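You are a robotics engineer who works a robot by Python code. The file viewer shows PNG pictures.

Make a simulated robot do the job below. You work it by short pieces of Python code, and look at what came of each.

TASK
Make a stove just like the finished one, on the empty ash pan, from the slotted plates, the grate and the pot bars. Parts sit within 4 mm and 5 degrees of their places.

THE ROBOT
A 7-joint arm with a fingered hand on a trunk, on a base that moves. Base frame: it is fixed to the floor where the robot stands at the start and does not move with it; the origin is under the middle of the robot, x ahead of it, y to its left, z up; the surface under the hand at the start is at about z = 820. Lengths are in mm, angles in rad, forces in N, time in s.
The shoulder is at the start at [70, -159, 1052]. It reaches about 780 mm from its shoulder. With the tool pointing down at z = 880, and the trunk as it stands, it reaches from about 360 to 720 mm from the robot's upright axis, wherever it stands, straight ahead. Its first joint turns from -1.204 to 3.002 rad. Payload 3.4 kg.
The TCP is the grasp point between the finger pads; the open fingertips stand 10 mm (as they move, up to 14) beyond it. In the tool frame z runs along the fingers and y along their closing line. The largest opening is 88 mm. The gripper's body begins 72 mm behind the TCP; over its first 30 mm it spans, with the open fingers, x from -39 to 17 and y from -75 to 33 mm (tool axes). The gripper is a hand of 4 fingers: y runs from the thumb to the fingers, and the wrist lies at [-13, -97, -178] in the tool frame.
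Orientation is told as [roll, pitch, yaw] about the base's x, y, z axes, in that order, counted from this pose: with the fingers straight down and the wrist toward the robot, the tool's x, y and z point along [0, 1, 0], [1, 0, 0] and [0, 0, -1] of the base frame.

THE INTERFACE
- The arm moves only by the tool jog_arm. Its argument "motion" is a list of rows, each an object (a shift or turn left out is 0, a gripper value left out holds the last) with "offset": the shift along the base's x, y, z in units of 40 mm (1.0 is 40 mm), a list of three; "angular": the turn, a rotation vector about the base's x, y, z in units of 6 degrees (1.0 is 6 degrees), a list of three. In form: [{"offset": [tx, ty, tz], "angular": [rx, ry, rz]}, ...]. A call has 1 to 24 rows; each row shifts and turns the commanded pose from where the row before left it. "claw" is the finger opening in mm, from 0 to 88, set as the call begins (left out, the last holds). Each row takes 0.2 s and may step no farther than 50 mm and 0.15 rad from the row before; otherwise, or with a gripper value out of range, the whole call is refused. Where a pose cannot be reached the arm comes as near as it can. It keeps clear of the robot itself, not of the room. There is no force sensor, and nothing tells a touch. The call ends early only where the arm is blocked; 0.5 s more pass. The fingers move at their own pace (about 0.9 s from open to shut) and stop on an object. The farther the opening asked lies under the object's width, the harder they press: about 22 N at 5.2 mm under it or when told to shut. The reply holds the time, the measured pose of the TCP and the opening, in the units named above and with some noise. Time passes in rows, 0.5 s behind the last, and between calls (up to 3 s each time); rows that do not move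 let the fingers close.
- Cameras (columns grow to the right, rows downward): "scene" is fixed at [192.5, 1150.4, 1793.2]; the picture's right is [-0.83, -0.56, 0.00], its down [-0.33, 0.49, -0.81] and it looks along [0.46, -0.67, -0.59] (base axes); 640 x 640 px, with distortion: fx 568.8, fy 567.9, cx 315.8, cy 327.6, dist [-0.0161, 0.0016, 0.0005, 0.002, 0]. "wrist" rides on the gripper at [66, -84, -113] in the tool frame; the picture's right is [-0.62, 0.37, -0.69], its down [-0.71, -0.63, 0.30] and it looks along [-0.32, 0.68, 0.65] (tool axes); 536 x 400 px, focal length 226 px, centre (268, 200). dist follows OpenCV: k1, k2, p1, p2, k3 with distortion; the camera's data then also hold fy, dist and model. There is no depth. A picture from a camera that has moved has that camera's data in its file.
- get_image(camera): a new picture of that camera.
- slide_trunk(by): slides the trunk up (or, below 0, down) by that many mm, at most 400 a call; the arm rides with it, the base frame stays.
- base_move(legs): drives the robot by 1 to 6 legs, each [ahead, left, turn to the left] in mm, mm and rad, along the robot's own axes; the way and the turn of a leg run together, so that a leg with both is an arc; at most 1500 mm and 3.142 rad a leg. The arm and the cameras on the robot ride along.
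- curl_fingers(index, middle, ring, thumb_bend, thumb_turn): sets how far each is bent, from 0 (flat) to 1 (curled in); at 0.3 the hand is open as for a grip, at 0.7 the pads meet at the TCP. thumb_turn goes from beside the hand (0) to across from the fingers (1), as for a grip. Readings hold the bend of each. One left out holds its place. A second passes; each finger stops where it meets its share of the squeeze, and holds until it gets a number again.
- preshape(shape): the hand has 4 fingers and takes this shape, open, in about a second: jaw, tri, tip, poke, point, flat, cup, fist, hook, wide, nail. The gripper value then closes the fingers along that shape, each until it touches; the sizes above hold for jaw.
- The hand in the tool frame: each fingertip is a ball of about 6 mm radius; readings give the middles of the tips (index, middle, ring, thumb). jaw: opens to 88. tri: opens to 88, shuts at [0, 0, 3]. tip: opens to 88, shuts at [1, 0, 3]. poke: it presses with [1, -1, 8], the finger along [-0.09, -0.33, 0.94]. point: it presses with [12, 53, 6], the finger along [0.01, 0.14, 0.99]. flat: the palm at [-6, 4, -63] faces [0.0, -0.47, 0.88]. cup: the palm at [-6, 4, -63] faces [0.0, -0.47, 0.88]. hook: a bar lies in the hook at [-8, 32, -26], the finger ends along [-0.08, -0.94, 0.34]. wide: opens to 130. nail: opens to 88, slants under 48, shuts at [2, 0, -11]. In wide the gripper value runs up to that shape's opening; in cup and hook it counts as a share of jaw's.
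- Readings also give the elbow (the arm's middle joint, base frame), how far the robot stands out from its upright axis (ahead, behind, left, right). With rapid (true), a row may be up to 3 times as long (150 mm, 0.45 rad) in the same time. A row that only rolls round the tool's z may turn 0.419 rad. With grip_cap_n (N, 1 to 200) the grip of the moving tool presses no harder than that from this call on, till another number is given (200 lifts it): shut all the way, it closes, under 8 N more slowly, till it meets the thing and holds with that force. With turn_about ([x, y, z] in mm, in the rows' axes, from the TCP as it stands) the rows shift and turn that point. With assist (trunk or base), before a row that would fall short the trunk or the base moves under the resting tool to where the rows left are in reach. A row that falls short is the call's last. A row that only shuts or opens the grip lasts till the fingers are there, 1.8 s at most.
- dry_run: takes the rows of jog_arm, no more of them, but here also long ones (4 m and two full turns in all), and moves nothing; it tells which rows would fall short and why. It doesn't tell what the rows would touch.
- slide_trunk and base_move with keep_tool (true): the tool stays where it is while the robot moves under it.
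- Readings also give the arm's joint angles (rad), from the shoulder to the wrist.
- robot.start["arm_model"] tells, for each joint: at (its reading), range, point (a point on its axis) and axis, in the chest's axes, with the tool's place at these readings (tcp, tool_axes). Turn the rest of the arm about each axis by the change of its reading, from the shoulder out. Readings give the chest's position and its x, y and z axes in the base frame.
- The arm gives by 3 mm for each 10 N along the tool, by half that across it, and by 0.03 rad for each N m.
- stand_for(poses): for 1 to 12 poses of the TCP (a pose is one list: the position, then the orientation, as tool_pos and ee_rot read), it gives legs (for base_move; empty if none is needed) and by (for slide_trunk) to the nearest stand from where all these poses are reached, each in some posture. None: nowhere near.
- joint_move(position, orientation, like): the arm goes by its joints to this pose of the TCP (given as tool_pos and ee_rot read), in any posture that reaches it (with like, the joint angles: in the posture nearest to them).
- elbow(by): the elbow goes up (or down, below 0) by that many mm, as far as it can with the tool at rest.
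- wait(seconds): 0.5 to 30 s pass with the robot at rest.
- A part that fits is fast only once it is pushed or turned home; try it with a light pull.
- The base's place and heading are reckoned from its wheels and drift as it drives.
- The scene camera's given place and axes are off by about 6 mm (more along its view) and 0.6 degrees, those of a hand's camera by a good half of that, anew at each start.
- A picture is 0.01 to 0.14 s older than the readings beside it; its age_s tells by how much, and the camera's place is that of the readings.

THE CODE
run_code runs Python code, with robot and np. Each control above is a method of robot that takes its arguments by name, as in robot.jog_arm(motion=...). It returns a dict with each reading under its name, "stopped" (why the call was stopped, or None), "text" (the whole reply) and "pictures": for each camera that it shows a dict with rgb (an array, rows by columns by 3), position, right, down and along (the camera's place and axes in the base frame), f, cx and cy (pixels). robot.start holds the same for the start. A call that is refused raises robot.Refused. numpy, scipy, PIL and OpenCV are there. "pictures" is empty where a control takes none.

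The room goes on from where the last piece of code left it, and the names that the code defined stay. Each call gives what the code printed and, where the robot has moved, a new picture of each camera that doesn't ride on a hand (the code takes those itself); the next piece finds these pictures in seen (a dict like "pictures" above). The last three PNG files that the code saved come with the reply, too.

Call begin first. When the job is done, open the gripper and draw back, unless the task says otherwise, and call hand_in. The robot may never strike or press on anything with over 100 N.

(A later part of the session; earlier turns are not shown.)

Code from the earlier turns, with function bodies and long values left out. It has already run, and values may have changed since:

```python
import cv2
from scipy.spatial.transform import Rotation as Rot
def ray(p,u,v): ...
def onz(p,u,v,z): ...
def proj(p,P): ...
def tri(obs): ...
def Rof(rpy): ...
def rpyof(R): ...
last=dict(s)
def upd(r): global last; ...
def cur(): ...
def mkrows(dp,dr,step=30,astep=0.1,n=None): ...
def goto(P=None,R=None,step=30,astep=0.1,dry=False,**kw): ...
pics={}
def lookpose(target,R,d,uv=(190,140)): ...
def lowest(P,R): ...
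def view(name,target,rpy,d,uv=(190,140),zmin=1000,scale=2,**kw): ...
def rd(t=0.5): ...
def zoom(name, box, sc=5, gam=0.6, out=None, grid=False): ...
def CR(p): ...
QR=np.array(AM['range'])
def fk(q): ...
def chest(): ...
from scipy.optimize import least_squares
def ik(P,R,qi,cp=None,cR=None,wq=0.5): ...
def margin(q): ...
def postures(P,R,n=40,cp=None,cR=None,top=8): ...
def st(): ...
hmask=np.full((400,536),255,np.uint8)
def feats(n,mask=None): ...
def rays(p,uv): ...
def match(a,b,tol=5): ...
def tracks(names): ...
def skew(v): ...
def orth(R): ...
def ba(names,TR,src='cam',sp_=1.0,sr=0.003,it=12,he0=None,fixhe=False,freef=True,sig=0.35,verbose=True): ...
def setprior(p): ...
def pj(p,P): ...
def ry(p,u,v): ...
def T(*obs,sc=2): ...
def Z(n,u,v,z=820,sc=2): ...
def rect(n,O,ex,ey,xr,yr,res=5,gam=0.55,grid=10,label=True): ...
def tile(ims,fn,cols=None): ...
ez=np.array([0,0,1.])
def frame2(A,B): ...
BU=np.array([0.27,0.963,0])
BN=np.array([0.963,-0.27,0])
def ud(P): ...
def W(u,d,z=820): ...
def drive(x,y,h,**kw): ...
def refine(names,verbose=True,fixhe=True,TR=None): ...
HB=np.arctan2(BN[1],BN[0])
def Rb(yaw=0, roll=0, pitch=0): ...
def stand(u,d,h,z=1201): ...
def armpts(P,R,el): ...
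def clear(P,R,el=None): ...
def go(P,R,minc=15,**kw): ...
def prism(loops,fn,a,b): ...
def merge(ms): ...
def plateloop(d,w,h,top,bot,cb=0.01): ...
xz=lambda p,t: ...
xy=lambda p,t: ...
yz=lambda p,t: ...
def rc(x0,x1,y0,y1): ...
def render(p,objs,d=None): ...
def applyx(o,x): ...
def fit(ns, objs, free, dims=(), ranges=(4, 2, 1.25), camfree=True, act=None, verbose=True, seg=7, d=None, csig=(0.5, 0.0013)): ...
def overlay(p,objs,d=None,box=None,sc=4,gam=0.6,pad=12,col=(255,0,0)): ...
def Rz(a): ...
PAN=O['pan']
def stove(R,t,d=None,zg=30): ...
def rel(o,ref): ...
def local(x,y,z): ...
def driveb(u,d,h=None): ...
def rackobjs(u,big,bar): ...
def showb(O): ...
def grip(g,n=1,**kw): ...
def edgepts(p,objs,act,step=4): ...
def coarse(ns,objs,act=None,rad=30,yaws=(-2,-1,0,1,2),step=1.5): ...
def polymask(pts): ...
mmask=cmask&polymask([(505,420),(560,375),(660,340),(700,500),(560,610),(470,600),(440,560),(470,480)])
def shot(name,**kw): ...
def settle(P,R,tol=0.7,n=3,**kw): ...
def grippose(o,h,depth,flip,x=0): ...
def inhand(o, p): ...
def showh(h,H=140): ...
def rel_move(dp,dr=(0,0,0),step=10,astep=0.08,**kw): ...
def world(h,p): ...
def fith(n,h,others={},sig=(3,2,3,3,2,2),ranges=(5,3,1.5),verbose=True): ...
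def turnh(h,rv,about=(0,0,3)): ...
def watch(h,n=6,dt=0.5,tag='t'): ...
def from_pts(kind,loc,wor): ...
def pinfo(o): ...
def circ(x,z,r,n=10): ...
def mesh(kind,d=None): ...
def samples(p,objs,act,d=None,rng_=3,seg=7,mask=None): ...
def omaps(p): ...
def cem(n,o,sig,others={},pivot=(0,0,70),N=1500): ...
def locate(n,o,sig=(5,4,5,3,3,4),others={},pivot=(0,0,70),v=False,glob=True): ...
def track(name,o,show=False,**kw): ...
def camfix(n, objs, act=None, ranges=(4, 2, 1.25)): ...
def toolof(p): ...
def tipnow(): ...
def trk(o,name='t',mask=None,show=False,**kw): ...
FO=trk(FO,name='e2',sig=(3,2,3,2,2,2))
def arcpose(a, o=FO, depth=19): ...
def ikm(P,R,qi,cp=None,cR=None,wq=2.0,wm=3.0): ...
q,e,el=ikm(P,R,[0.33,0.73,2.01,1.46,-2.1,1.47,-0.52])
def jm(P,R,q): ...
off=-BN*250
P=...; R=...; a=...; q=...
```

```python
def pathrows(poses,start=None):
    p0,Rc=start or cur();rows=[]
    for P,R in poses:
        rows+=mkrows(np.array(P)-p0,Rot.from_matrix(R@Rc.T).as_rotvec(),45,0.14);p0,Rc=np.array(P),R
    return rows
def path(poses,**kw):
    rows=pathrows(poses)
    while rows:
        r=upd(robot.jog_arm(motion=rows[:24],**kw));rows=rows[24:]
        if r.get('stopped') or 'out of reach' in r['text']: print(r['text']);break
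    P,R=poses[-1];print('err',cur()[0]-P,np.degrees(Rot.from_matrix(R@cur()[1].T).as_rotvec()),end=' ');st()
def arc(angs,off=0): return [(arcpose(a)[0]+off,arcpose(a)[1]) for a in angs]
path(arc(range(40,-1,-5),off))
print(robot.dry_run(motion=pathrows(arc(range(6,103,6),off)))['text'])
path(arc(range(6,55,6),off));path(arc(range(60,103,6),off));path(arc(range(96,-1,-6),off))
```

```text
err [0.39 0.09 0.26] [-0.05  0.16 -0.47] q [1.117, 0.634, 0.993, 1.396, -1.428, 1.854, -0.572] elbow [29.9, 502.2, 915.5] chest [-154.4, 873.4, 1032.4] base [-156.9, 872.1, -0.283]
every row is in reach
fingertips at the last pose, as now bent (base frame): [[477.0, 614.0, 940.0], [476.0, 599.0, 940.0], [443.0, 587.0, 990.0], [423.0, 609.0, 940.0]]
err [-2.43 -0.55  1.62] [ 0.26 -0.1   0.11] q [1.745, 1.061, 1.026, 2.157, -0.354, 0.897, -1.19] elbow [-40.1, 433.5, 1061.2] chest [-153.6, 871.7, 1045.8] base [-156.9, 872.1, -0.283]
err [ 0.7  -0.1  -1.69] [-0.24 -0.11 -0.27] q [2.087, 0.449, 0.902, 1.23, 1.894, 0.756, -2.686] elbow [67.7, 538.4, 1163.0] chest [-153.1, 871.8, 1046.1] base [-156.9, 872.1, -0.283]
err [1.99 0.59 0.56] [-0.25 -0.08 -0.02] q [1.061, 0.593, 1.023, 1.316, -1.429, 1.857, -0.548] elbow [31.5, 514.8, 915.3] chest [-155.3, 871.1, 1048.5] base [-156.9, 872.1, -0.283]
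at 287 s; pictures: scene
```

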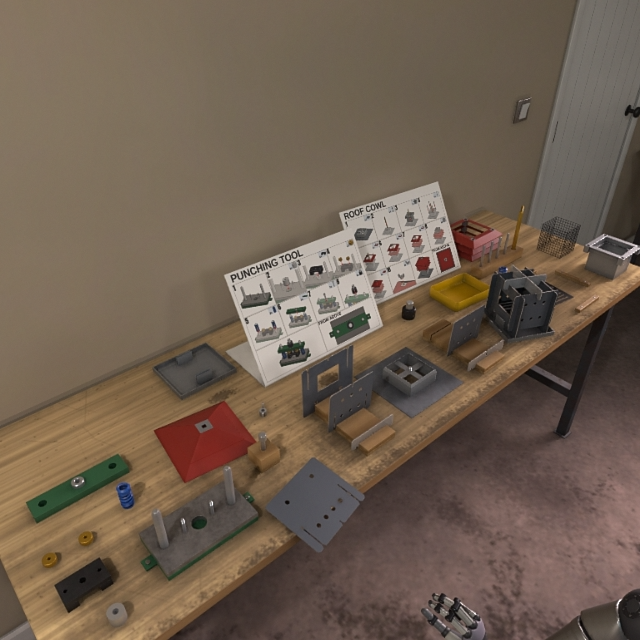

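```python
path(arc(range(8,97,8),off))
driveb(800,-540)
P,R=arcpose(96);go(P-BN*70,R);shot('e3',save=False)
P,R=arcpose(80);go(P-BN*70-R[:,2]*10,R);shot('e4',save=False)
for n in('e3','e4'): pics[n]['mask']=hmask&mmask
O=coarse(['e3','e4'],dict(b=FO),rad=24);O,dd,cs=fit(['e3','e4'],O,dict(b=[3,1,3,1,3,1]),ranges=(4,2,1.25));FO=O['b'];pinfo(FO)
tile([overlay(c,O,sc=2) for c in cs],'a.png')
```

```text
err [-1.9  -0.44  0.48] [0.47 0.28 0.08] q [2.185, 0.529, 0.82, 1.461, 1.67, 0.613, -2.436] elbow [43.4, 524.0, 1178.5] chest [-153.5, 871.8, 1047.2] base [-156.9, 872.1, -0.283]
q [2.182, 0.532, 0.826, 1.457, 1.679, 0.614, -2.445] elbow [289.7, 455.2, 1173.0] chest [95.0, 805.6, 1047.7] base [91.7, 807.7, -0.285]
tool [684.9, 540.7, 942.6] [ 0.46 -6.65 -2.29]
at [610.5 560.2 941.9] [ 0.23 -6.76 -2.29] err [1.64 0.34 0.32] [0.07 0.24 0.27] gap 39.8
   clear {'card': 383, 'wall': 608, 'bench': 109} q [2.389, 0.667, 0.717, 1.855, 1.442, 0.621, -2.126]
at [576.5 564.1 942.9] [ -0.8  -22.57  -1.72] err [-0.68 -0.68  0.12] [0.27 0.07 0.  ] gap 39.8
   clear {'card': 416, 'wall': 657, 'bench': 103} q [2.407, 0.901, 0.707, 2.199, 0.696, 0.707, -1.599]
coarse [-3.  0.  0.] 0 score 303.0 next 197.0
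n [163, 176] med 0.15 inl 0.88
   b d [-0.43  0.75 -0.86  0.02  0.05  0.  ] sd [0.44 0.4  0.41 0.14 0.07 0.17]
  plate ctr [694.21  40.57] top [680.58 -26.41] yaw 10.9 tilt [-12.48  -2.72] in hand [ 72.54  58.37 -12.67]
at 296 s; pictures: scene, a.png
```

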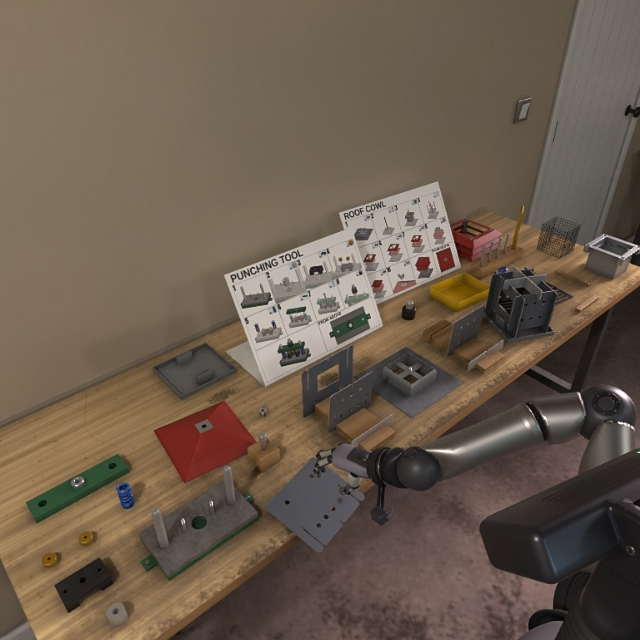

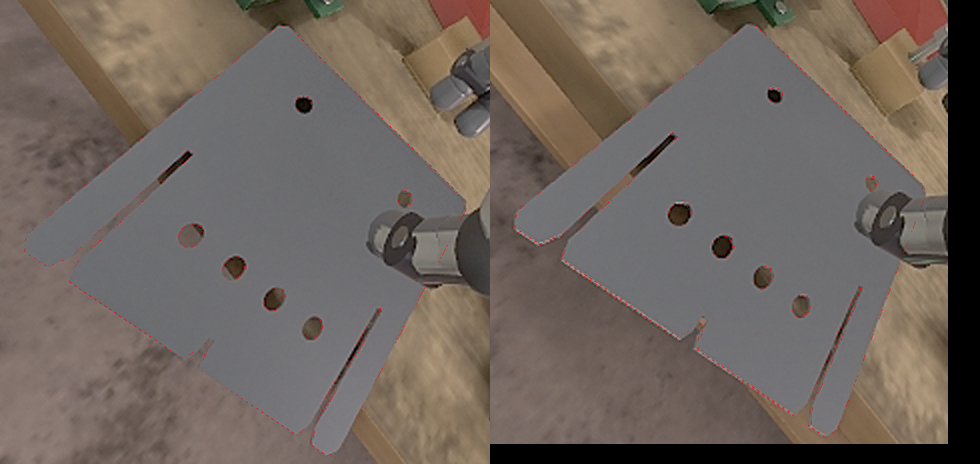

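```python
def arcpose(a,o=None,depth=19,zb=822):
    k,Rp,tp=o or FO;ax=Rp[:,0].copy();ax[2]=0;ax/=np.linalg.norm(ax);Q=Rot.from_rotvec(ax*np.radians(a)).as_matrix()
    if (Q@Rp)[2,2]<Rp[2,2]: Q=Q.T
    t=tp.copy();t[2]=tp[2] if a==0 else zb
    return grippose((k,Q@Rp,t),140,depth,True)
Pg,Rg=grippose(FO,140,19,True)
ps=[(arcpose(a)[0]-BN*75,arcpose(a)[1]) for a in range(72,7,-8)]+[(Pg-Rg[:,2]*70,Rg)]
print(robot.dry_run(motion=pathrows(ps))['text'])
path(ps);goto(Pg-Rg[:,2]*45,Rg,step=10)
p=shot('e5');p['mask']=hmask&mmask
o=locate('e5',FO,glob=False);showh(inhand(o,p));showh(inhand(FO,p))
overlay('e5',dict(b=FO),box=(0,0,536,400),sc=2).save('e5.png')
```

```text
every row is in reach
fingertips at the last pose, as now bent (base frame): [[504.0, 564.0, 827.0], [502.0, 549.0, 828.0], [459.0, 538.0, 787.0], [514.0, 554.0, 776.0]]
err [1.14 0.95 1.2 ] [ 0.22  0.03 -0.2 ] q [1.018, 0.721, 0.937, 1.531, -1.562, 1.986, -0.679] elbow [245.6, 423.8, 911.7] chest [94.7, 807.4, 1047.4] base [91.8, 807.7, -0.285]
at [528.6 552.9 805.4] [-166.96  -77.41  161.86] err [1.01 0.08 1.01] [ 0.08 -0.23  0.65] gap 39.8
  [fit back: 82 of 112] in hand: top [ 0.9   0.73 26.33] bottom [  1.6    1.88 166.32] rot [-0.47  0.29  0.29]
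in hand: top [ 0.42  0.95 25.56] bottom [  1.58   1.63 165.56] rot [-0.28  0.47  0.23]
at 300 s; pictures: scene, e5.png
```

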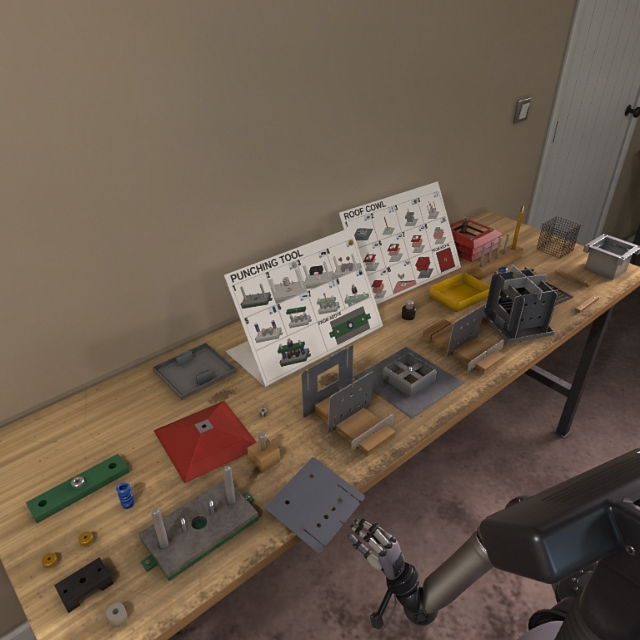

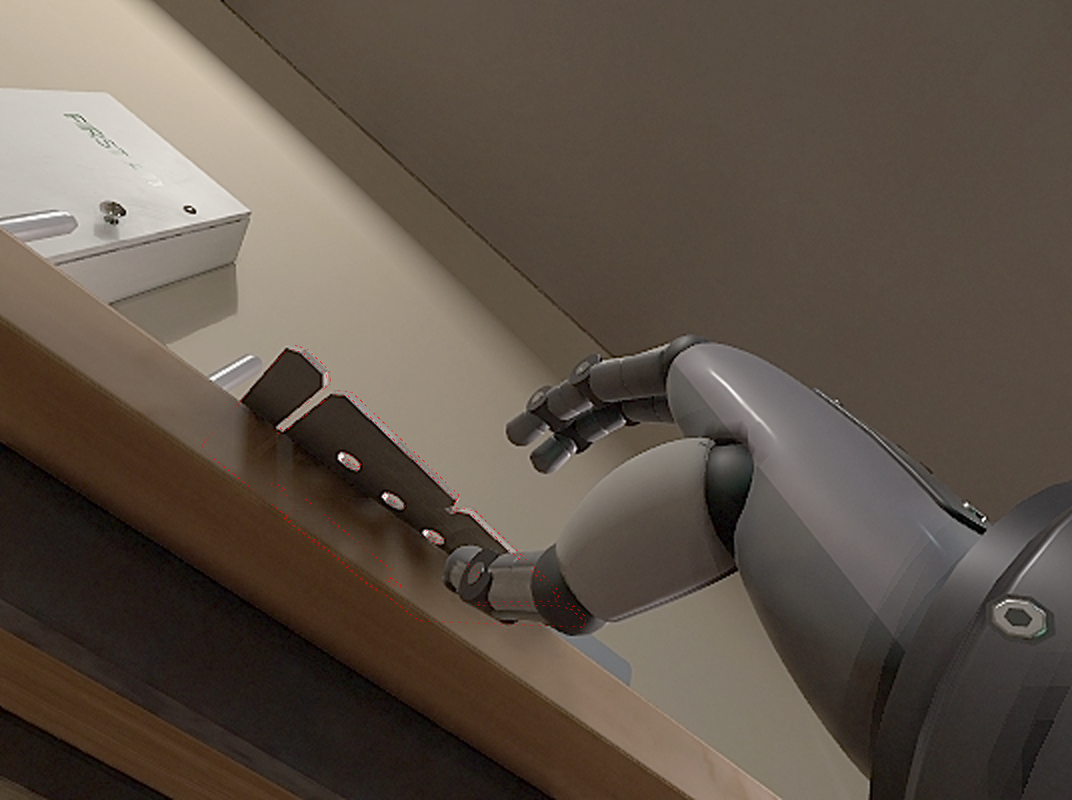

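```python
Rt=cur()[1];rel_move(Rt@[0.5,0.8,46],step=6)
p=shot('e6',save=False);p['mask']=hmask&mmask;o=locate('e6',FO,glob=False);showh(inhand(o,p))
grip(12);grip(0)
def platepose(th,o=None):
    k,Rp,tp=o or FO;ax=Rp[:,0].copy();ax[2]=0;ax/=np.linalg.norm(ax);f=np.cross(ax,ez);f*=np.sign(f@Rp[:,2]);t=np.radians(th)
    z=f*np.cos(t)+ez*np.sin(t);R=np.stack([ax,np.cross(z,ax),z],1);b=tp.copy();b[2]=820.2+max(0,12.8*np.cos(t)-37*np.sin(t));return (k,R,b)
ps=[grippose(platepose(th),140,20,True) for th in np.arange(-8,21,4)];print(ps[0][0]-cur()[0])
path(ps);p=shot('e7');print(last['fingertips'])
```

```text
[fit back: 103 of 125] in hand: top [  0.84  -1.1  -18.96] bottom [  1.6   -0.92 121.04] rot [-0.07  0.31  0.38]
gap 11.2 bend [0.64, 0.65, 0.95, 0.65, 1.0] tips [[7.7, 12.3, 3.8], [-8.5, 11.5, 2.8], [-20.8, -5.9, -47.1], [0.3, -13.6, 3.0]]
gap 0.0 bend [0.7, 0.71, 0.97, 0.7, 1.0] tips [[11.0, 3.2, 4.0], [-7.1, 4.1, 1.6], [-20.3, -5.8, -48.6], [-1.1, -6.0, 1.7]]
[0.13 3.09 4.42]
err [ 1.62  0.62 -0.94] [-0.01 -0.1   0.39] q [1.239, 1.026, 1.183, 2.042, -1.072, 1.237, -0.895] elbow [205.8, 376.3, 981.8] chest [93.8, 806.1, 1045.2] base [91.8, 807.7, -0.285]
[[3.8, 3.9, 1.8], [-7.1, 4.1, 1.6], [-21.3, -3.7, -54.7], [-1.0, -5.6, 1.8]]
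at 308 s; pictures: scene, e7.png
```

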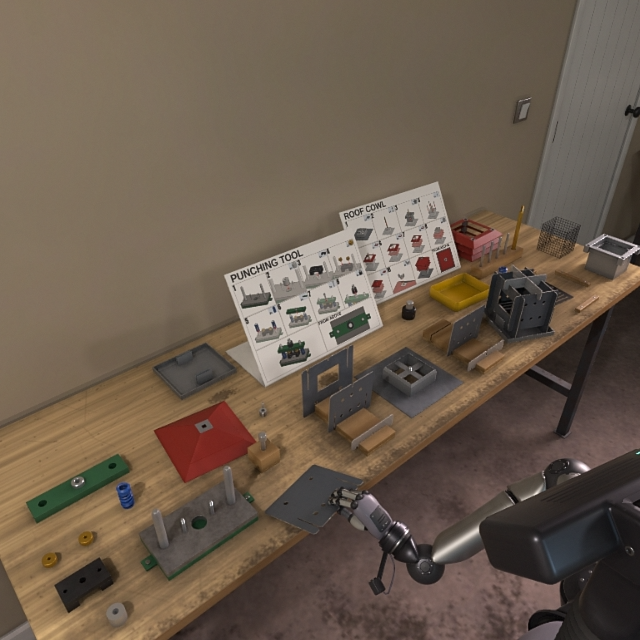

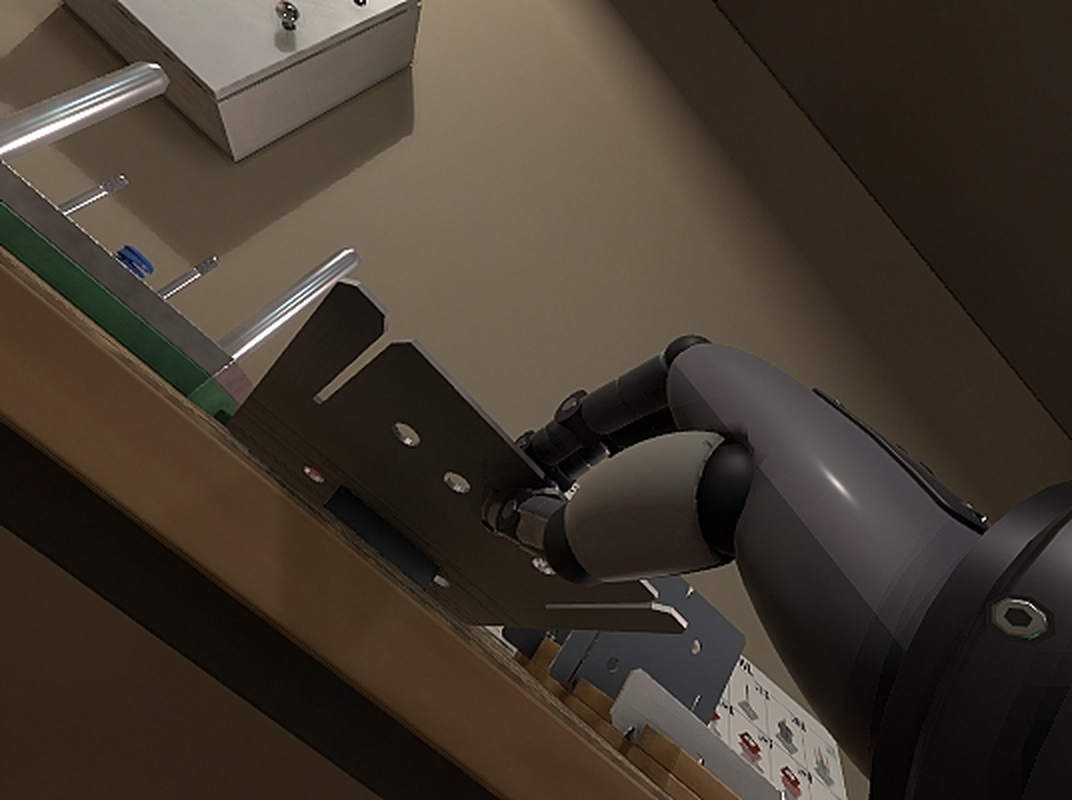

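```python
HD=inhand(o,pics['e6'])
def held(h,name='t',show=False,glob=True,sig=(3,2,3,4,3,6),others={}):
    p=shot(name,save=show);H={'back':140,'front':140,'side':116}.get(h[0],32)
    o=locate(name,world(h,p),sig=sig,pivot=(0,0,H-20),glob=glob,others=others);h=inhand(o,p);showh(h,H);print('      t',last['t'],'tips',np.array(last['fingertips'])[[0,1,3]].ravel(),'foot z',o[2][2].round(1));return h
HD=held(HD)
path([grippose(platepose(th),140,20,True) for th in np.arange(23,57,3)]);HD=held(HD)
path([grippose(platepose(th),140,20,True) for th in np.arange(60,91,3)]);HD=held(HD,show=True)
```

```text
[fit back: 168 of 197] in hand: top [  1.11  -1.28 -20.74] bottom [ -1.42   1.5  119.21] rot [-1.14 -1.03  0.26]
      t 308.2 tips [ 3.4  3.9  3.4 -7.1  4.1  1.6 -1.  -5.6  1.8] foot z 820.7
err [-1.48  3.21  1.22] [-0.09  0.04 -0.07] q [1.772, 1.018, 1.234, 2.084, 0.284, 0.829, -1.607] elbow [219.6, 375.9, 1071.5] chest [94.9, 806.4, 1045.5] base [91.9, 807.7, -0.285]
  [fit back: 163 of 188] in hand: top [ -0.87   0.11 -19.65] bottom [ 10.03  -1.47 119.92] rot [ 0.38  4.5  -6.63]
      t 311.7 tips [ 7.   4.   2.5 -4.9  5.   2.3 -1.  -5.6  1.8] foot z 819.8
err [ 0.94 -2.02 -1.6 ] [ 0.1  -0.12 -0.24] q [1.939, 0.546, 1.208, 1.283, 1.576, 0.946, -2.559] elbow [315.3, 451.2, 1128.7] chest [95.3, 806.5, 1045.0] base [91.8, 807.7, -0.285]
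  [fit back: 164 of 177] in hand: top [  0.77  -1.32 -20.65] bottom [  1.58   2.38 119.3 ] rot [-1.53  0.25 -6.35]
      t 314.9 tips [ 5.9  3.9  3.2 -6.9  5.1  1.9 -1.  -5.6  1.8] foot z 819.1
at 315 s; pictures: scene, t.png
```

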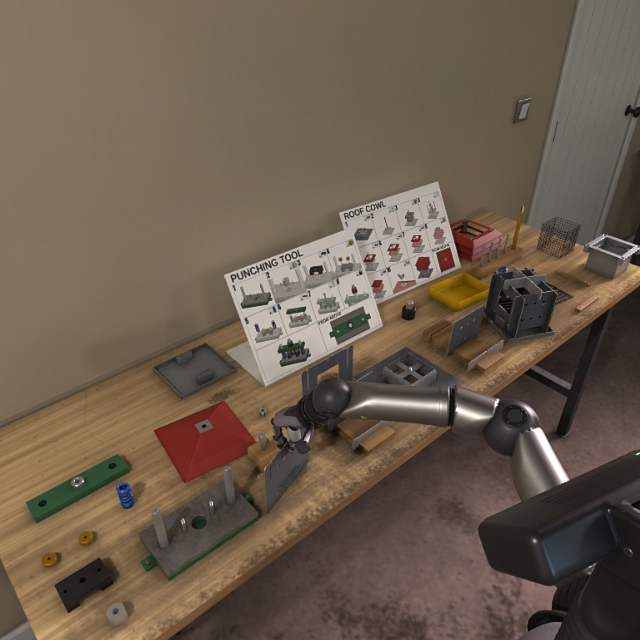

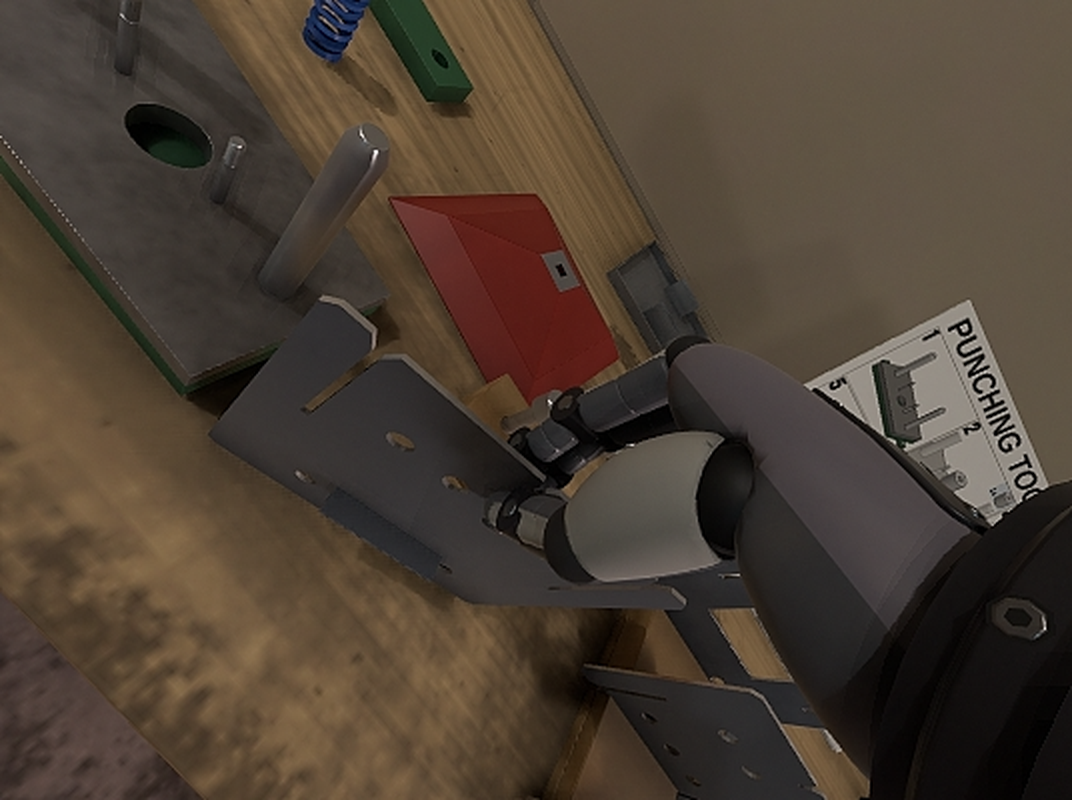

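```python
rel_move([0,0,6],step=3);HD=held(HD);rd(8);HD=held(HD,glob=False)
def shake(v,n=3):
    rows=[]
    for i in range(n): rows+=[dict(offset=list(v/40))]+[dict(offset=list(-v/40))]*2+[dict(offset=list(v/40))]
    upd(robot.jog_arm(motion=rows))
shake(BN*5);HD=held(HD);rd(2);HD=held(HD)
shake(BU*5);HD=held(HD)
upd(robot.base_move(legs=[[-25.,0.,0.]]));HD=held(HD);st()
```

```text
[fit back: 197 of 210] in hand: top [  1.42   0.68 -19.76] bottom [  4.8   -5.79 120.04] rot [2.66 1.37 0.84]
      t 316.3 tips [ 8.8  4.7  3.3 -6.3  3.7  2.7  0.8 -4.5  2.5] foot z 823.4
  [fit back: 54 of 152] in hand: top [  1.5    3.97 -18.24] bottom [  2.16  -6.26 121.39] rot [4.19 0.24 0.8 ]
      t 324.8 tips [ 8.6  3.3  3.4 -6.6  3.7  2.4 -0.5 -4.9  2.3] foot z 821.8
  [fit back: 207 of 235] in hand: top [  3.41  -0.94 -17.81] bottom [ -0.77  -1.73 122.13] rot [ 0.25 -1.73  5.06]
      t 328.3 tips [ 6.9  4.6  3.  -8.9  2.4  1.9  0.9 -5.   1.7] foot z 822.4
  [fit back: 168 of 189] in hand: top [  1.56  -0.23 -16.79] bottom [  0.43  -5.24 123.12] rot [ 2.07 -0.35 -6.43]
      t 330.8 tips [ 7.6  3.4  3.1 -8.1  5.5  3.  -1.7 -5.7  1.8] foot z 821.4
  [fit back: 208 of 214] in hand: top [  0.05  -0.49 -16.69] bottom [ -0.8   -7.84 123.12] rot [ 3.02 -0.22 -4.82]
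      t 334.4 tips [ 6.1  3.   2.7 -8.6  4.5  3.  -1.7 -5.7  1.8] foot z 820.1
  [fit back: 192 of 216] in hand: top [  0.03  -0.22 -16.35] bottom [ -0.58  -7.79 123.45] rot [ 3.11 -0.17 -3.04]
      t 336.2 tips [ 6.2  3.1  3.1 -8.6  4.5  3.  -1.2 -5.2  1.4] foot z 819.2
q [1.95, 0.55, 1.206, 1.286, 1.585, 0.951, -2.557] elbow [288.1, 458.1, 1128.9] chest [71.4, 813.3, 1044.3] base [66.1, 815.3, -0.279]
at 336 s; pictures: scene
```

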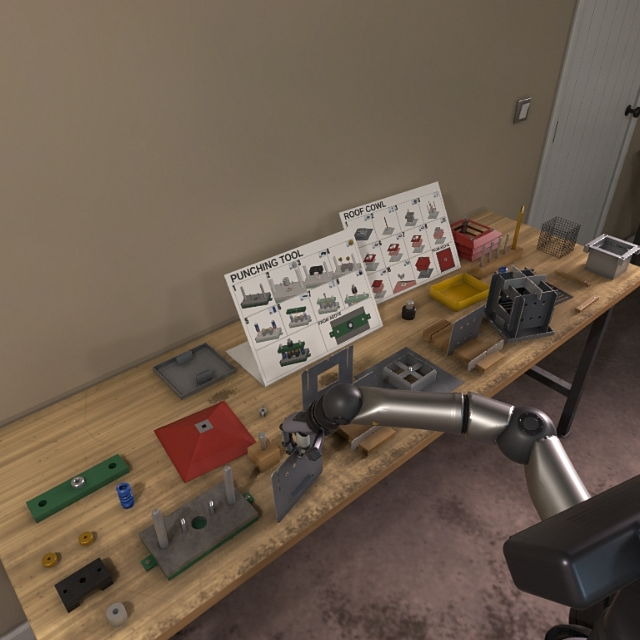

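```python
def film(n=12,gap=0):
    fr=[];tips=[]
    for i in range(n):
        if gap: upd(robot.jog_arm(motion=[dict(offset=[0,0,0])]))
        fr.append(cv2.cvtColor(robot.get_image(camera='wrist')['pictures']['wrist']['rgb'],cv2.COLOR_RGB2GRAY))
    return fr
def filmtrack(h,n=12,pts=((36,0,105),(-36,0,105),(62,0,82),(40,0,27))):
    p=shot('t',save=False);o=world(h,p);uv=pj(p,np.array(pts)@o[1].T+o[2]).astype(np.float32);t0=last['t'];fr=film(n);rd(0.5)
    out=[];q=uv.copy()
    for a,b in zip(fr[:-1],fr[1:]):
        q,_,_=cv2.calcOpticalFlowPyrLK(a,b,q,None,winSize=(15,15),maxLevel=2);out.append((q-uv).ravel())
    print('film dt',last['t']-t0-0.5);print(np.array(out).T.round(1)[[0,1,2,3,6,7]])
def regrip(h,depth=24,open_=9,**kw):
    H={'back':140,'front':140,'side':116}[h[0]]
    o=world(h,pics['t']);rel_move([0,0,-(o[2][2]-819.0)],step=2);grip(open_)
    h=held(h,sig=(3,4,3,5,3,8));o=world(h,pics['t']);top=h[2]+h[1][:,2]*H
    rel_move(cur()[1]@[top[0],0,depth+top[2]],step=3);grip(0,**kw)
    return held((h[0],h[1],h[2]-[top[0],0,depth+top[2]]),sig=(3,4,3,5,3,8))
HD=regrip(HD)
rel_move([0,0,9],step=3);HD=held(HD);filmtrack(HD,16);HD=held(HD)
```

```text
gap 7.3 bend [0.68, 0.67, 1.0, 0.67, 1.0] tips [[7.2, 9.2, 4.0], [-8.8, 9.2, 3.4], [-20.3, -5.5, -53.4], [-0.7, -11.2, 3.3]]
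  [fit back: 196 of 212] in hand: top [  0.25   2.78 -16.04] bottom [ -0.45  -7.5  123.58] rot [ 4.22 -0.17 -3.1 ]
      t 338.2 tips [  7.2   9.2   4.   -8.8   9.2   3.4  -0.7 -11.2   3.3] foot z 819.4
gap 0.3 bend [0.7, 0.71, 0.99, 0.71, 1.0] tips [[8.0, 2.5, 3.2], [-7.0, 4.8, 2.7], [-21.2, -6.1, -51.3], [0.3, -5.7, 1.7]]
  [fit back: 89 of 179] in hand: top [  0.37  -5.22 -28.82] bottom [  0.09  -8.17 111.15] rot [ 1.21 -0.08 -3.42]
      t 341.2 tips [10.5  1.3  3.1 -7.4  5.2  3.3 -1.2 -4.5  2.4] foot z 822.5
  [fit back: 87 of 182] in hand: top [ -0.36  -5.94 -28.68] bottom [ -0.17  -7.   111.31] rot [ 0.43  0.09 -3.59]
      t 342.8 tips [ 8.1  2.   2.7 -7.4  5.2  3.3 -1.2 -4.5  2.4] foot z 832.8
film dt 0.0999999999999659
[[  0.3   0.1   0.2  -0.1  -0.2   0.1  -0.2  -0.5  -0.3  -0.1  -0.4  -0.3  -0.4  -0.2  -0.4]
 [  0.    0.    0.   -0.   -0.1   0.   -0.1  -0.1  -0.1  -0.1  -0.1  -0.1  -0.1  -0.1  -0.1]
 [ -0.1  -0.1  -0.1  -0.1   0.   -0.   -0.    0.1  -0.1  -0.    0.   -0.1  -0.1  -0.1  -0.1]
 [ -0.3  -0.2  -0.2  -0.    0.2  -0.2   0.1   0.6   0.1  -0.1   0.3  -0.    0.1  -0.2   0.2]
 [  0.4   0.2   0.3  -0.   -0.2   0.3  -0.  -47.5 -44.1 -42.5 -46.1 -44.2 -44.8 -42.3 -45.7]
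 [  0.3   0.1   0.2  -0.   -0.1   0.2  -0.  -25.4 -28.8 -30.5 -26.5 -28.4 -27.8 -30.3 -26.7]]
  [fit back: 85 of 174] in hand: top [ -0.42  -5.54 -28.26] bottom [ -0.29  -6.95 111.74] rot [ 0.57  0.07 -2.81]
      t 344.4 tips [ 7.1  2.9  3.1 -8.4  4.1  2.7 -1.2 -4.5  2.4] foot z 832.3
at 344 s; pictures: scene
```

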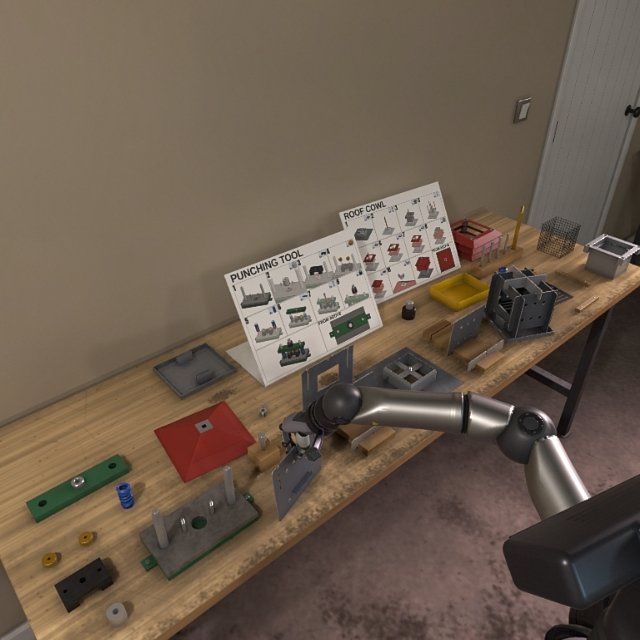

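```python
HH={'back':140,'front':140,'side':116,'lbar':32,'ubar':32}
def held(h,name='t',show=False,glob=True,sig=(2.5,0.6,3,4,3,6),others={},new=True,quiet=False):
    p=shot(name,save=show) if new else pics[name];H=HH[h[0]];tp=p['tips']
    g=(tp[3]+(tp[0]+tp[1])/2)/2;l=h[1].T@(g-h[2]);h=(h[0],h[1],h[2]+h[1][:,1]*l[1])
    o=locate(name,world(h,p),sig=sig,pivot=(l[0],0,l[2]),glob=glob,others=others);h=inhand(o,p);l=h[1].T@(g-h[2])
    R=h[1];Rn=R@np.diag([1,-1,-1.]) if R[0,0]>0 else R@np.diag([-1,1,-1.])
    print('t',last['t'],'grip x,y,depth',np.array([l[0],l[1],H-l[2]]).round(1),'rot',np.degrees(Rot.from_matrix(Rn).as_rotvec()).round(1),'foot z',o[2][2].round(1),'' if quiet else tp[[0,1,3]].ravel());return h
HD=held((HD[0],HD[1],HD[2]+[0,0,4]),new=False)
overlay('t',dict(b=world(HD,pics['t'])),sc=4).save('a.png')
```

```text
[fit back: 192 of 215] t 344.4 grip x,y,depth [-0.8 -0.4 27.4] rot [ 4.1 -0.1 -5.7] foot z 829.1 [ 7.1  2.9  3.1 -8.4  4.1  2.7 -1.2 -4.5  2.4]
at 344 s; pictures: a.png
```

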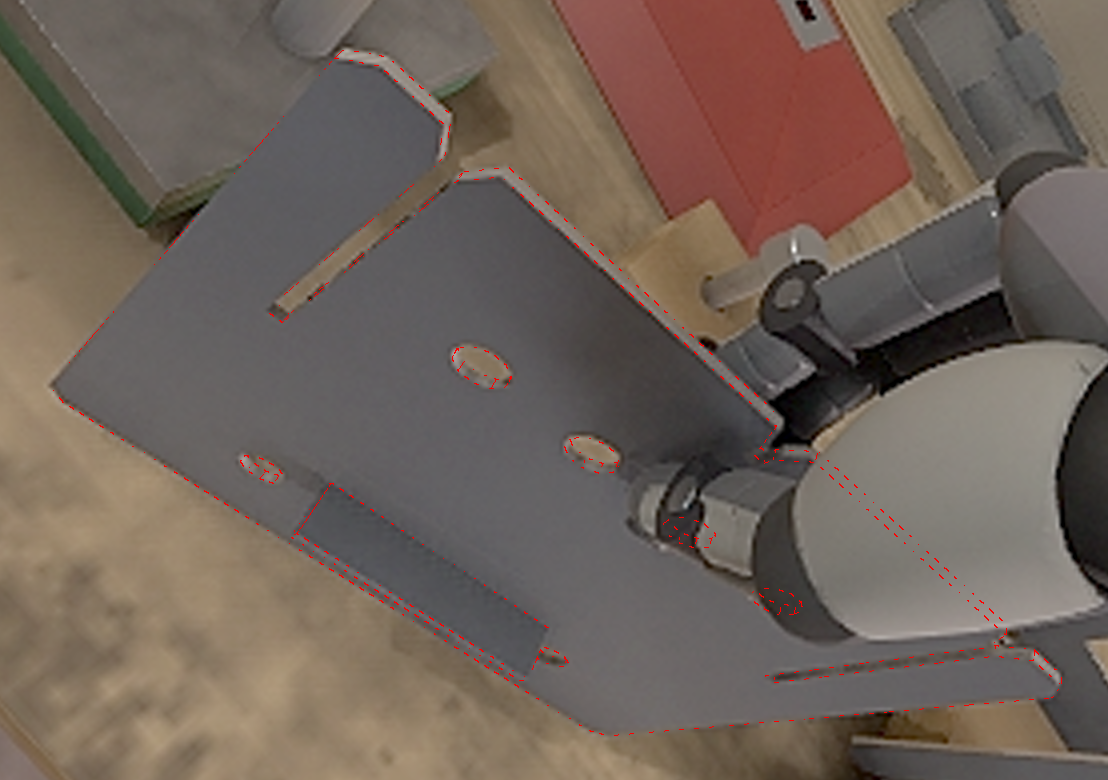

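```python
for i in range(5): rd(1.0);HD=held(HD)
print('cap 12');grip(0,grip_cap_n=12)
for i in range(5): rd(1.0);HD=held(HD)
```

```text
[fit back: 192 of 218] t 345.9 grip x,y,depth [-0.8 -0.4 27.4] rot [ 4.1 -0.1 -5.7] foot z 829.1 [ 7.1  2.9  3.1 -8.4  4.1  2.7 -1.2 -4.5  2.4]
  [fit back: 198 of 215] t 347.4 grip x,y,depth [-0.7 -0.6 27.4] rot [ 4.   0.8 -6.7] foot z 829.3 [ 7.7  2.8  2.5 -8.4  4.1  2.7 -1.2 -4.5  2.4]
  [fit back: 194 of 216] t 348.9 grip x,y,depth [-0.7 -0.5 27.3] rot [ 4.1  0.6 -6.7] foot z 829.1 [ 7.7  2.8  2.5 -8.4  4.1  2.7 -1.2 -4.5  2.4]
  [fit back: 194 of 216] t 350.4 grip x,y,depth [-0.7 -0.5 27.2] rot [ 4.1  0.6 -6.7] foot z 829.0 [ 7.7  2.8  2.5 -8.4  4.1  2.7 -1.2 -4.5  2.4]
  [fit back: 193 of 216] t 351.9 grip x,y,depth [-0.8 -0.3 27.4] rot [ 4.1  0.6 -6.7] foot z 829.1 [ 7.1  2.1  2.7 -8.4  4.1  2.7 -1.2 -4.5  2.4]
cap 12
gap 0.3 bend [0.7, 0.7, 1.0, 0.71, 1.0] tips [[6.9, 3.3, 3.1], [-6.0, 4.6, 3.3], [-20.9, -3.5, -54.8], [0.2, -6.1, 1.7]]
  [fit back: 179 of 202] t 354.2 grip x,y,depth [-0.5 -0.6 26.8] rot [ 1.4 -0.2 -4.7] foot z 828.2 [ 6.9  3.3  3.1 -7.5  4.1  3.1 -0.5 -5.9  2.3]
  [fit back: 172 of 198] t 355.7 grip x,y,depth [-0.8 -0.2 26.4] rot [ 1.9  1.  -6.8] foot z 827.8 [ 6.9  3.3  3.1 -7.4  3.5  2.8 -0.5 -5.9  2.3]
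  [fit back: 175 of 197] t 357.2 grip x,y,depth [-0.8 -0.3 26.5] rot [ 1.8  0.6 -6.8] foot z 828.0 [ 6.9  3.3  3.1 -7.4  3.5  2.8 -0.5 -5.9  2.3]
  [fit back: 175 of 197] t 358.7 grip x,y,depth [-0.7 -0.2 26.5] rot [ 1.8  0.6 -6.8] foot z 828.0 [ 6.9  3.3  3.1 -7.4  3.5  2.8 -0.5 -5.9  2.3]
  [fit back: 182 of 201] t 360.2 grip x,y,depth [-0.5 -0.4 26.9] rot [ 1.7  0.6 -6.5] foot z 828.1 [ 8.2  3.3  4.2 -7.4  3.5  2.8 -0.5 -5.9  2.3]
at 360 s; pictures: scene
```

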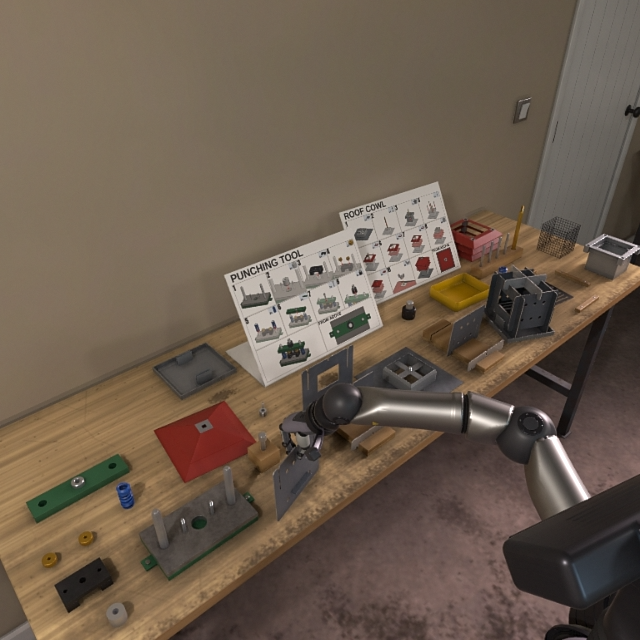

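```python
for cap in(12,200):
    print('cap',cap);grip(0,grip_cap_n=cap);rd(1);HD=held(HD,quiet=True)
    shake(BN*5);rd(1.5);HD=held(HD,quiet=True)
    upd(robot.base_move(legs=[[60.,0.,0.]]));rd(1);HD=held(HD,quiet=True)
    upd(robot.base_move(legs=[[-60.,0.,0.]]));rd(1);HD=held(HD,quiet=True)
    if world(HD,pics['t'])[2][2]<825: rel_move([0,0,4])
st()
```

```text
cap 12
gap 0.3 bend [0.71, 0.7, 1.0, 0.7, 1.0] tips [[8.2, 3.3, 4.2], [-7.4, 3.5, 2.8], [-20.9, -3.5, -54.8], [-0.5, -5.9, 2.3]]
  [fit back: 178 of 201] t 362.0 grip x,y,depth [-0.5 -0.3 26.9] rot [ 1.8  0.6 -6.5] foot z 828.1 
  [fit back: 198 of 216] t 366.8 grip x,y,depth [-0.5 -0.1 26.7] rot [ 2.   0.4 -5.3] foot z 828.3 
  [fit back: 197 of 216] t 369.9 grip x,y,depth [-0.4 -0.6 26.8] rot [ 3.   0.4 -5.3] foot z 828.4 
  [fit back: 193 of 214] t 373.0 grip x,y,depth [-0.3 -0.4 26.5] rot [ 2.8  0.4 -5.5] foot z 828.3 
cap 200
gap 0.3 bend [0.7, 0.71, 1.0, 0.7, 1.0] tips [[5.8, 3.9, 3.0], [-7.2, 3.1, 2.4], [-20.9, -3.5, -54.8], [-0.3, -4.7, 2.7]]
  [fit back: 200 of 213] t 375.1 grip x,y,depth [-1.5 -0.6 26.2] rot [ 3.6 -1.6 -0.1] foot z 828.6 
  [fit back: 184 of 205] t 379.9 grip x,y,depth [-1.3 -0.2 26.1] rot [ 3.6 -1.1 -2.3] foot z 826.0 
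  [fit back: 191 of 213] t 383.0 grip x,y,depth [-1.2 -0.3 26.3] rot [ 3.3 -0.8 -3.9] foot z 827.4 
  [fit back: 186 of 215] t 385.8 grip x,y,depth [-1.  -0.4 26.7] rot [ 3.1 -0.8 -3.4] foot z 827.3 
q [1.957, 0.555, 1.197, 1.295, 1.587, 0.948, -2.553] elbow [283.5, 457.6, 1134.5] chest [70.8, 813.6, 1045.5] base [71.6, 815.8, -0.283]
at 386 s; pictures: scene
```

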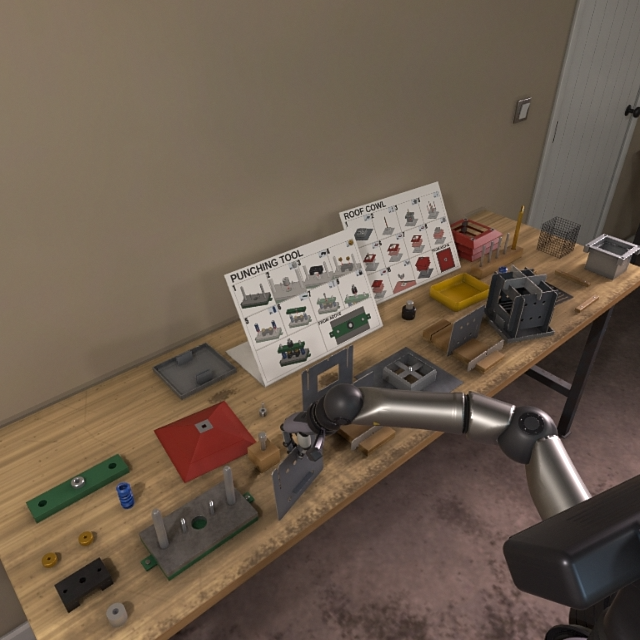

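```python
grip(0,grip_cap_n=13);rd(1)
rel_move([0,0,30],step=6)
upd(robot.slide_trunk(by=1200-last['chest position'][2]));HD=held(HD,quiet=True);st()
rel_move([0,0,-60],step=8)
def depthof(h): g=np.array([0,0,2.7]);return HH[h[0]]-(h[1].T@(g-h[2]))[2]
def hops(u,d,h,n=None,dmin=18,L=100):
    global HD
    b=last['robot x, y, heading'];s0=ud(b[:2]);h0=np.degrees(b[2]-HB);n=n or int(np.ceil(np.hypot(u-s0[0],d-s0[1])/L))
    for i in range(1,n+1):
        P=W(s0[0]+(u-s0[0])*i/n,s0[1]+(d-s0[1])*i/n);hh=HB+np.radians(h0+(h-h0)*i/n);bx,by,bh=last['robot x, y, heading'];c,s_=np.cos(bh),np.sin(bh);dx,dy=P[0]-bx,P[1]-by
        dh=hh-bh if abs(hh-bh)>0.02 else 0.;a,l=c*dx+s_*dy,-s_*dx+c*dy;c,s_=np.cos(dh/2),np.sin(dh/2)
        upd(robot.base_move(legs=[[float(c*a+s_*l),float(-s_*a+c*l),float(dh)]]));HD=held(HD,quiet=True);print('      tool',ud(cur()[0]),'base',ud(last['robot x, y, heading'][:2]))
        if depthof(HD)<dmin or last['fingertips'][3][1]>-2.5: raise Exception('grip slipping')
hops(800,-90,0)
```

```text
gap 0.3 bend [0.71, 0.71, 1.0, 0.7, 1.0] tips [[7.2, 2.8, 3.5], [-7.5, 4.1, 3.5], [-20.9, -3.5, -54.8], [-1.4, -5.0, 2.5]]
  [fit back: 184 of 208] t 391.8 grip x,y,depth [-0.7  0.1 25.4] rot [ 1.9 -0.9 -3.8] foot z 1010.3 
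q [1.99, 0.541, 1.234, 1.251, 1.627, 1.009, -2.601] elbow [284.1, 463.7, 1291.5] chest [70.0, 812.3, 1199.1] base [71.6, 815.8, -0.283]
  [fit back: 172 of 192] t 395.8 grip x,y,depth [-0.8 -0.1 25.4] rot [ 0.6 -0.7 -4.4] foot z 948.6 
      tool [702.78 175.18] base [ 804.98 -469.84]
  [fit back: 196 of 212] t 398.1 grip x,y,depth [-0.9 -0.1 25.4] rot [ 1.8 -1.7 -4.6] foot z 950.2 
      tool [702.23 272.14] base [ 801.33 -371.7 ]
  [fit back: 166 of 189] t 400.1 grip x,y,depth [-1.4 -0.1 25.5] rot [ 0.7 -1.7 -4.7] foot z 949.0 
      tool [703.7  363.34] base [ 803.69 -286.98]
  [fit back: 169 of 190] t 402.1 grip x,y,depth [-1.3 -0.1 25.4] rot [ 0.8 -2.1 -4.6] foot z 949.0 
      tool [702.04 466.33] base [ 800.41 -184.58]
  [fit back: 175 of 199] t 404.6 grip x,y,depth [-1.1  0.1 25.3] rot [  3.5   0.2 -17.4] foot z 948.8 
      tool [697.75 556.96] base [800.33 -88.89]
at 405 s; pictures: scene
```

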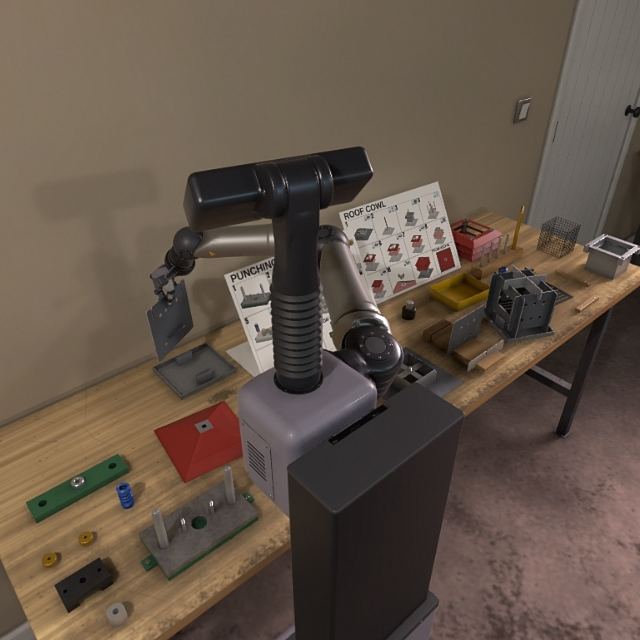

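```python
for i in range(3): rd(0.7);HD=held(HD,sig=(2.5,0.6,3,4,3,10))
o=world(HD,pics['t'])
O=coarse(['t'],dict(pan=PAN,h=o),act=['pan'],rad=24)
overlay('t',dict(pan=O['pan'],h=o),sc=3).save('a.png')
```

```text
[fit back: 179 of 192] t 405.8 grip x,y,depth [-0.4 -0.9 24.9] rot [ 3.2 -0.7 -9.6] foot z 948.4 [ 7.   3.6  2.8 -7.1  6.4  3.4 -0.1 -4.8  2. ]
  [fit back: 172 of 187] t 407.0 grip x,y,depth [-0.4 -0.9 25. ] rot [ 3.2 -0.5 -9.7] foot z 948.6 [ 7.   3.6  2.8 -7.1  6.4  3.4 -0.1 -4.8  2. ]
  [fit back: 221 of 250] t 408.2 grip x,y,depth [-1.3 -0.3 25.2] rot [ 1.6 -2.2  6.3] foot z 947.9 [  7.9   4.6   4.7 -10.5   3.2   2.3   0.7  -6.    3.2]
coarse [  4.5 -12.    0. ] -1 score 240.0 next 235.0
at 408 s; pictures: scene, a.png
```

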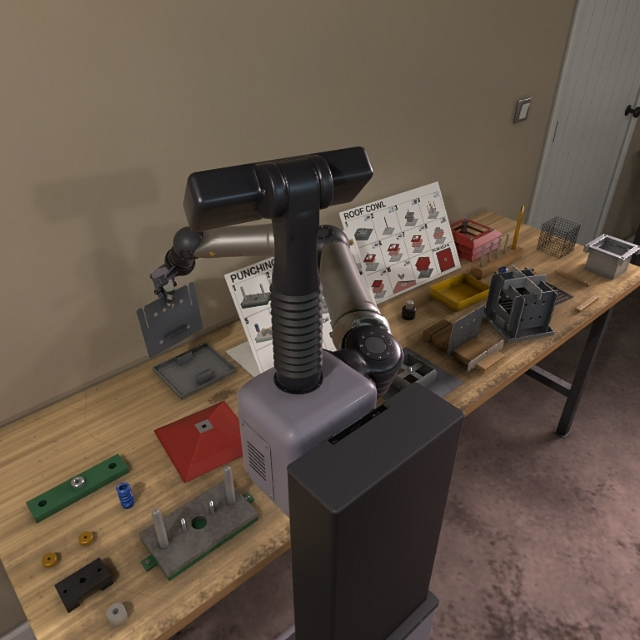

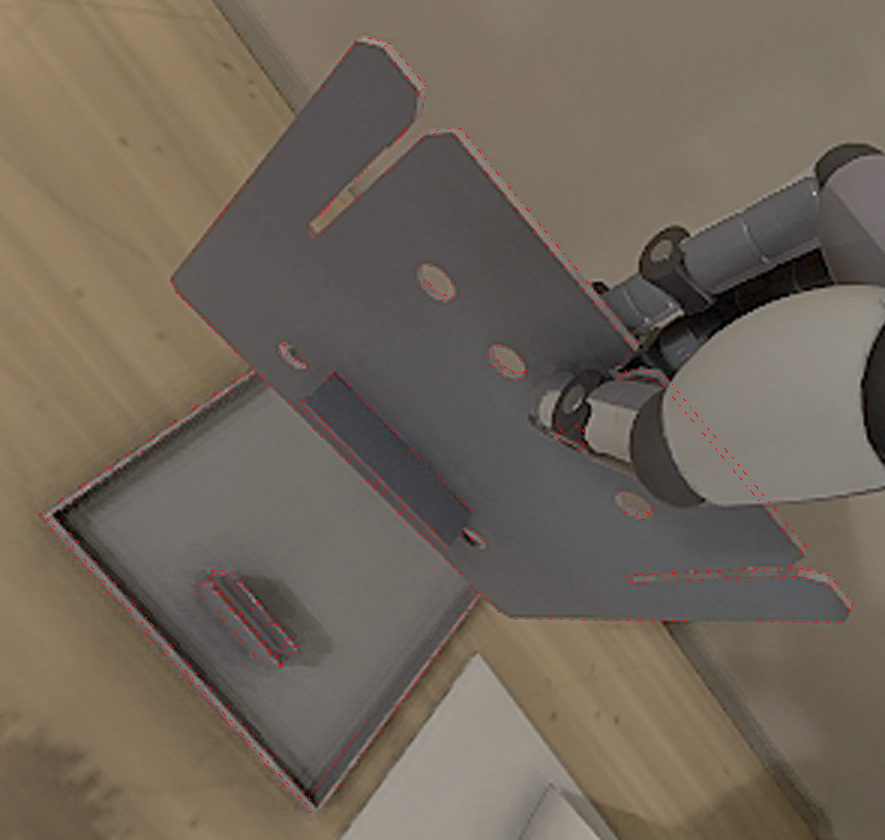

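```python
PAN=O['pan'];PAN=locate('t',PAN,sig=(4,4,0.7,0.1,0.1,1),others=dict(h=o),pivot=(0,0,0))
PAN=(PAN[0],Rz(np.degrees(np.arctan2(PAN[1][1,0],PAN[1][0,0]))),PAN[2]);print(PAN[2],ud(PAN[2]))
O,dd,cs=fit(['t'],dict(pan=PAN,h=o),dict(pan=[3,3,1,.05,.05,1]),ranges=(2.5,1.25));PAN=O['pan'];PAN=(PAN[0],PAN[1],PAN[2]*[1,1,0]+[0,0,819.7]);print(PAN[2],ud(PAN[2]),np.degrees(np.arctan2(PAN[1][1,0],PAN[1][0,0])))
BUILT={}
def place(kind,a,p): return (kind,PAN[1]@Rz(a),PAN[2]+PAN[1]@np.array(p,float))
def look(name='t',show=False,panglob=False,free={},hsig=(2.5,0.6,3,4,3,10),pansig=(2,2,0.7,0.05,0.05,0.5)):
    # measure held part and the pan (with what stands on it) in one picture; both get the same camera pose
    global HD,PAN,CAM
    p=shot(name,save=show);oth=dict(pan=PAN,**{k:(v[0],PAN[1]@v[1],PAN[2]+PAN[1]@v[2]) for k,v in BUILT.items()})
    HD=held(HD,name,new=False,sig=hsig,others=oth,quiet=True);o=world(HD,p)
    O,dd,cs=fit([name],dict(**oth,h=o),dict(pan=list(pansig),**free),ranges=(4,2,1.25),camfree=False,verbose=False,seg=5);PAN=O['pan']
    for k in free: BUILT[k]=(O[k][0],PAN[1].T@O[k][1],PAN[1].T@(O[k][2]-PAN[2]))
    return o,O
def err(o,tg):
    t=tg[1].T@(o[2]-tg[2]);r=np.degrees(Rot.from_matrix(tg[1].T@o[1]).as_rotvec());print('      vs target: foot',t.round(1),'tilt,roll,yaw',r.round(1));return t,r
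def correct(o,tg,z,yaw=True,roll=True,tilt=False,dxy=(0,0),step=8,gain=1.,**kw):
    t,r=err(o,tg);rv=-tg[1]@np.radians(r*[tilt,roll,yaw])*gain;Q=Rot.from_rotvec(rv).as_matrix();P=toolof(pics['t'])[0]
    foot=P+Q@(o[2]-P);dp=tg[2]+tg[1]@[dxy[0],dxy[1],z]-foot
    return rel_move(dp,np.degrees(rv),step=step,astep=0.04,**kw)
TG=place('back',180,[0,50,2]);print(o[1][:,1],TG[1][:,1])
o=world(turnh(HD,[0,0,-9]),pics['t']);correct(o,TG,60,step=10);st()
o,O=look();TG=place('back',180,[0,50,2]);err(o,TG)
overlay('t',O,sc=4).save('a.png')
```

```text
[fit pan: 142 of 178] [1124.33  360.44  819.82] [650.67 573.41]
n [130] med 0.1 inl 0.95
   pan d [ 0.32  0.15 -0.57 -0.    0.   -0.06] sd [0.66 0.65 0.53 0.05 0.05 0.09]
[1124.39  360.09  819.7 ] [650.35 573.56] -106.76887977250571
[-0.98  0.19  0.03] [-0.96  0.29  0.  ]
      vs target: foot [ 43.7  69.6 126.2] tilt,roll,yaw [ 1.2  2.4 14.7]
q [1.698, 0.394, 1.166, 0.836, 1.576, 0.805, -2.531] elbow [783.1, 358.1, 1222.1] chest [529.7, 681.3, 1199.2] base [527.1, 683.3, -0.287]
  [fit back: 193 of 228] t 411.5 grip x,y,depth [-1.  -0.5 24.5] rot [ 1.5 -1.6  3.1] foot z 881.5 
      vs target: foot [ 1.   0.9 60.5] tilt,roll,yaw [ 1.5 -0.8 -5.8]
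at 411 s; pictures: scene, a.png
```

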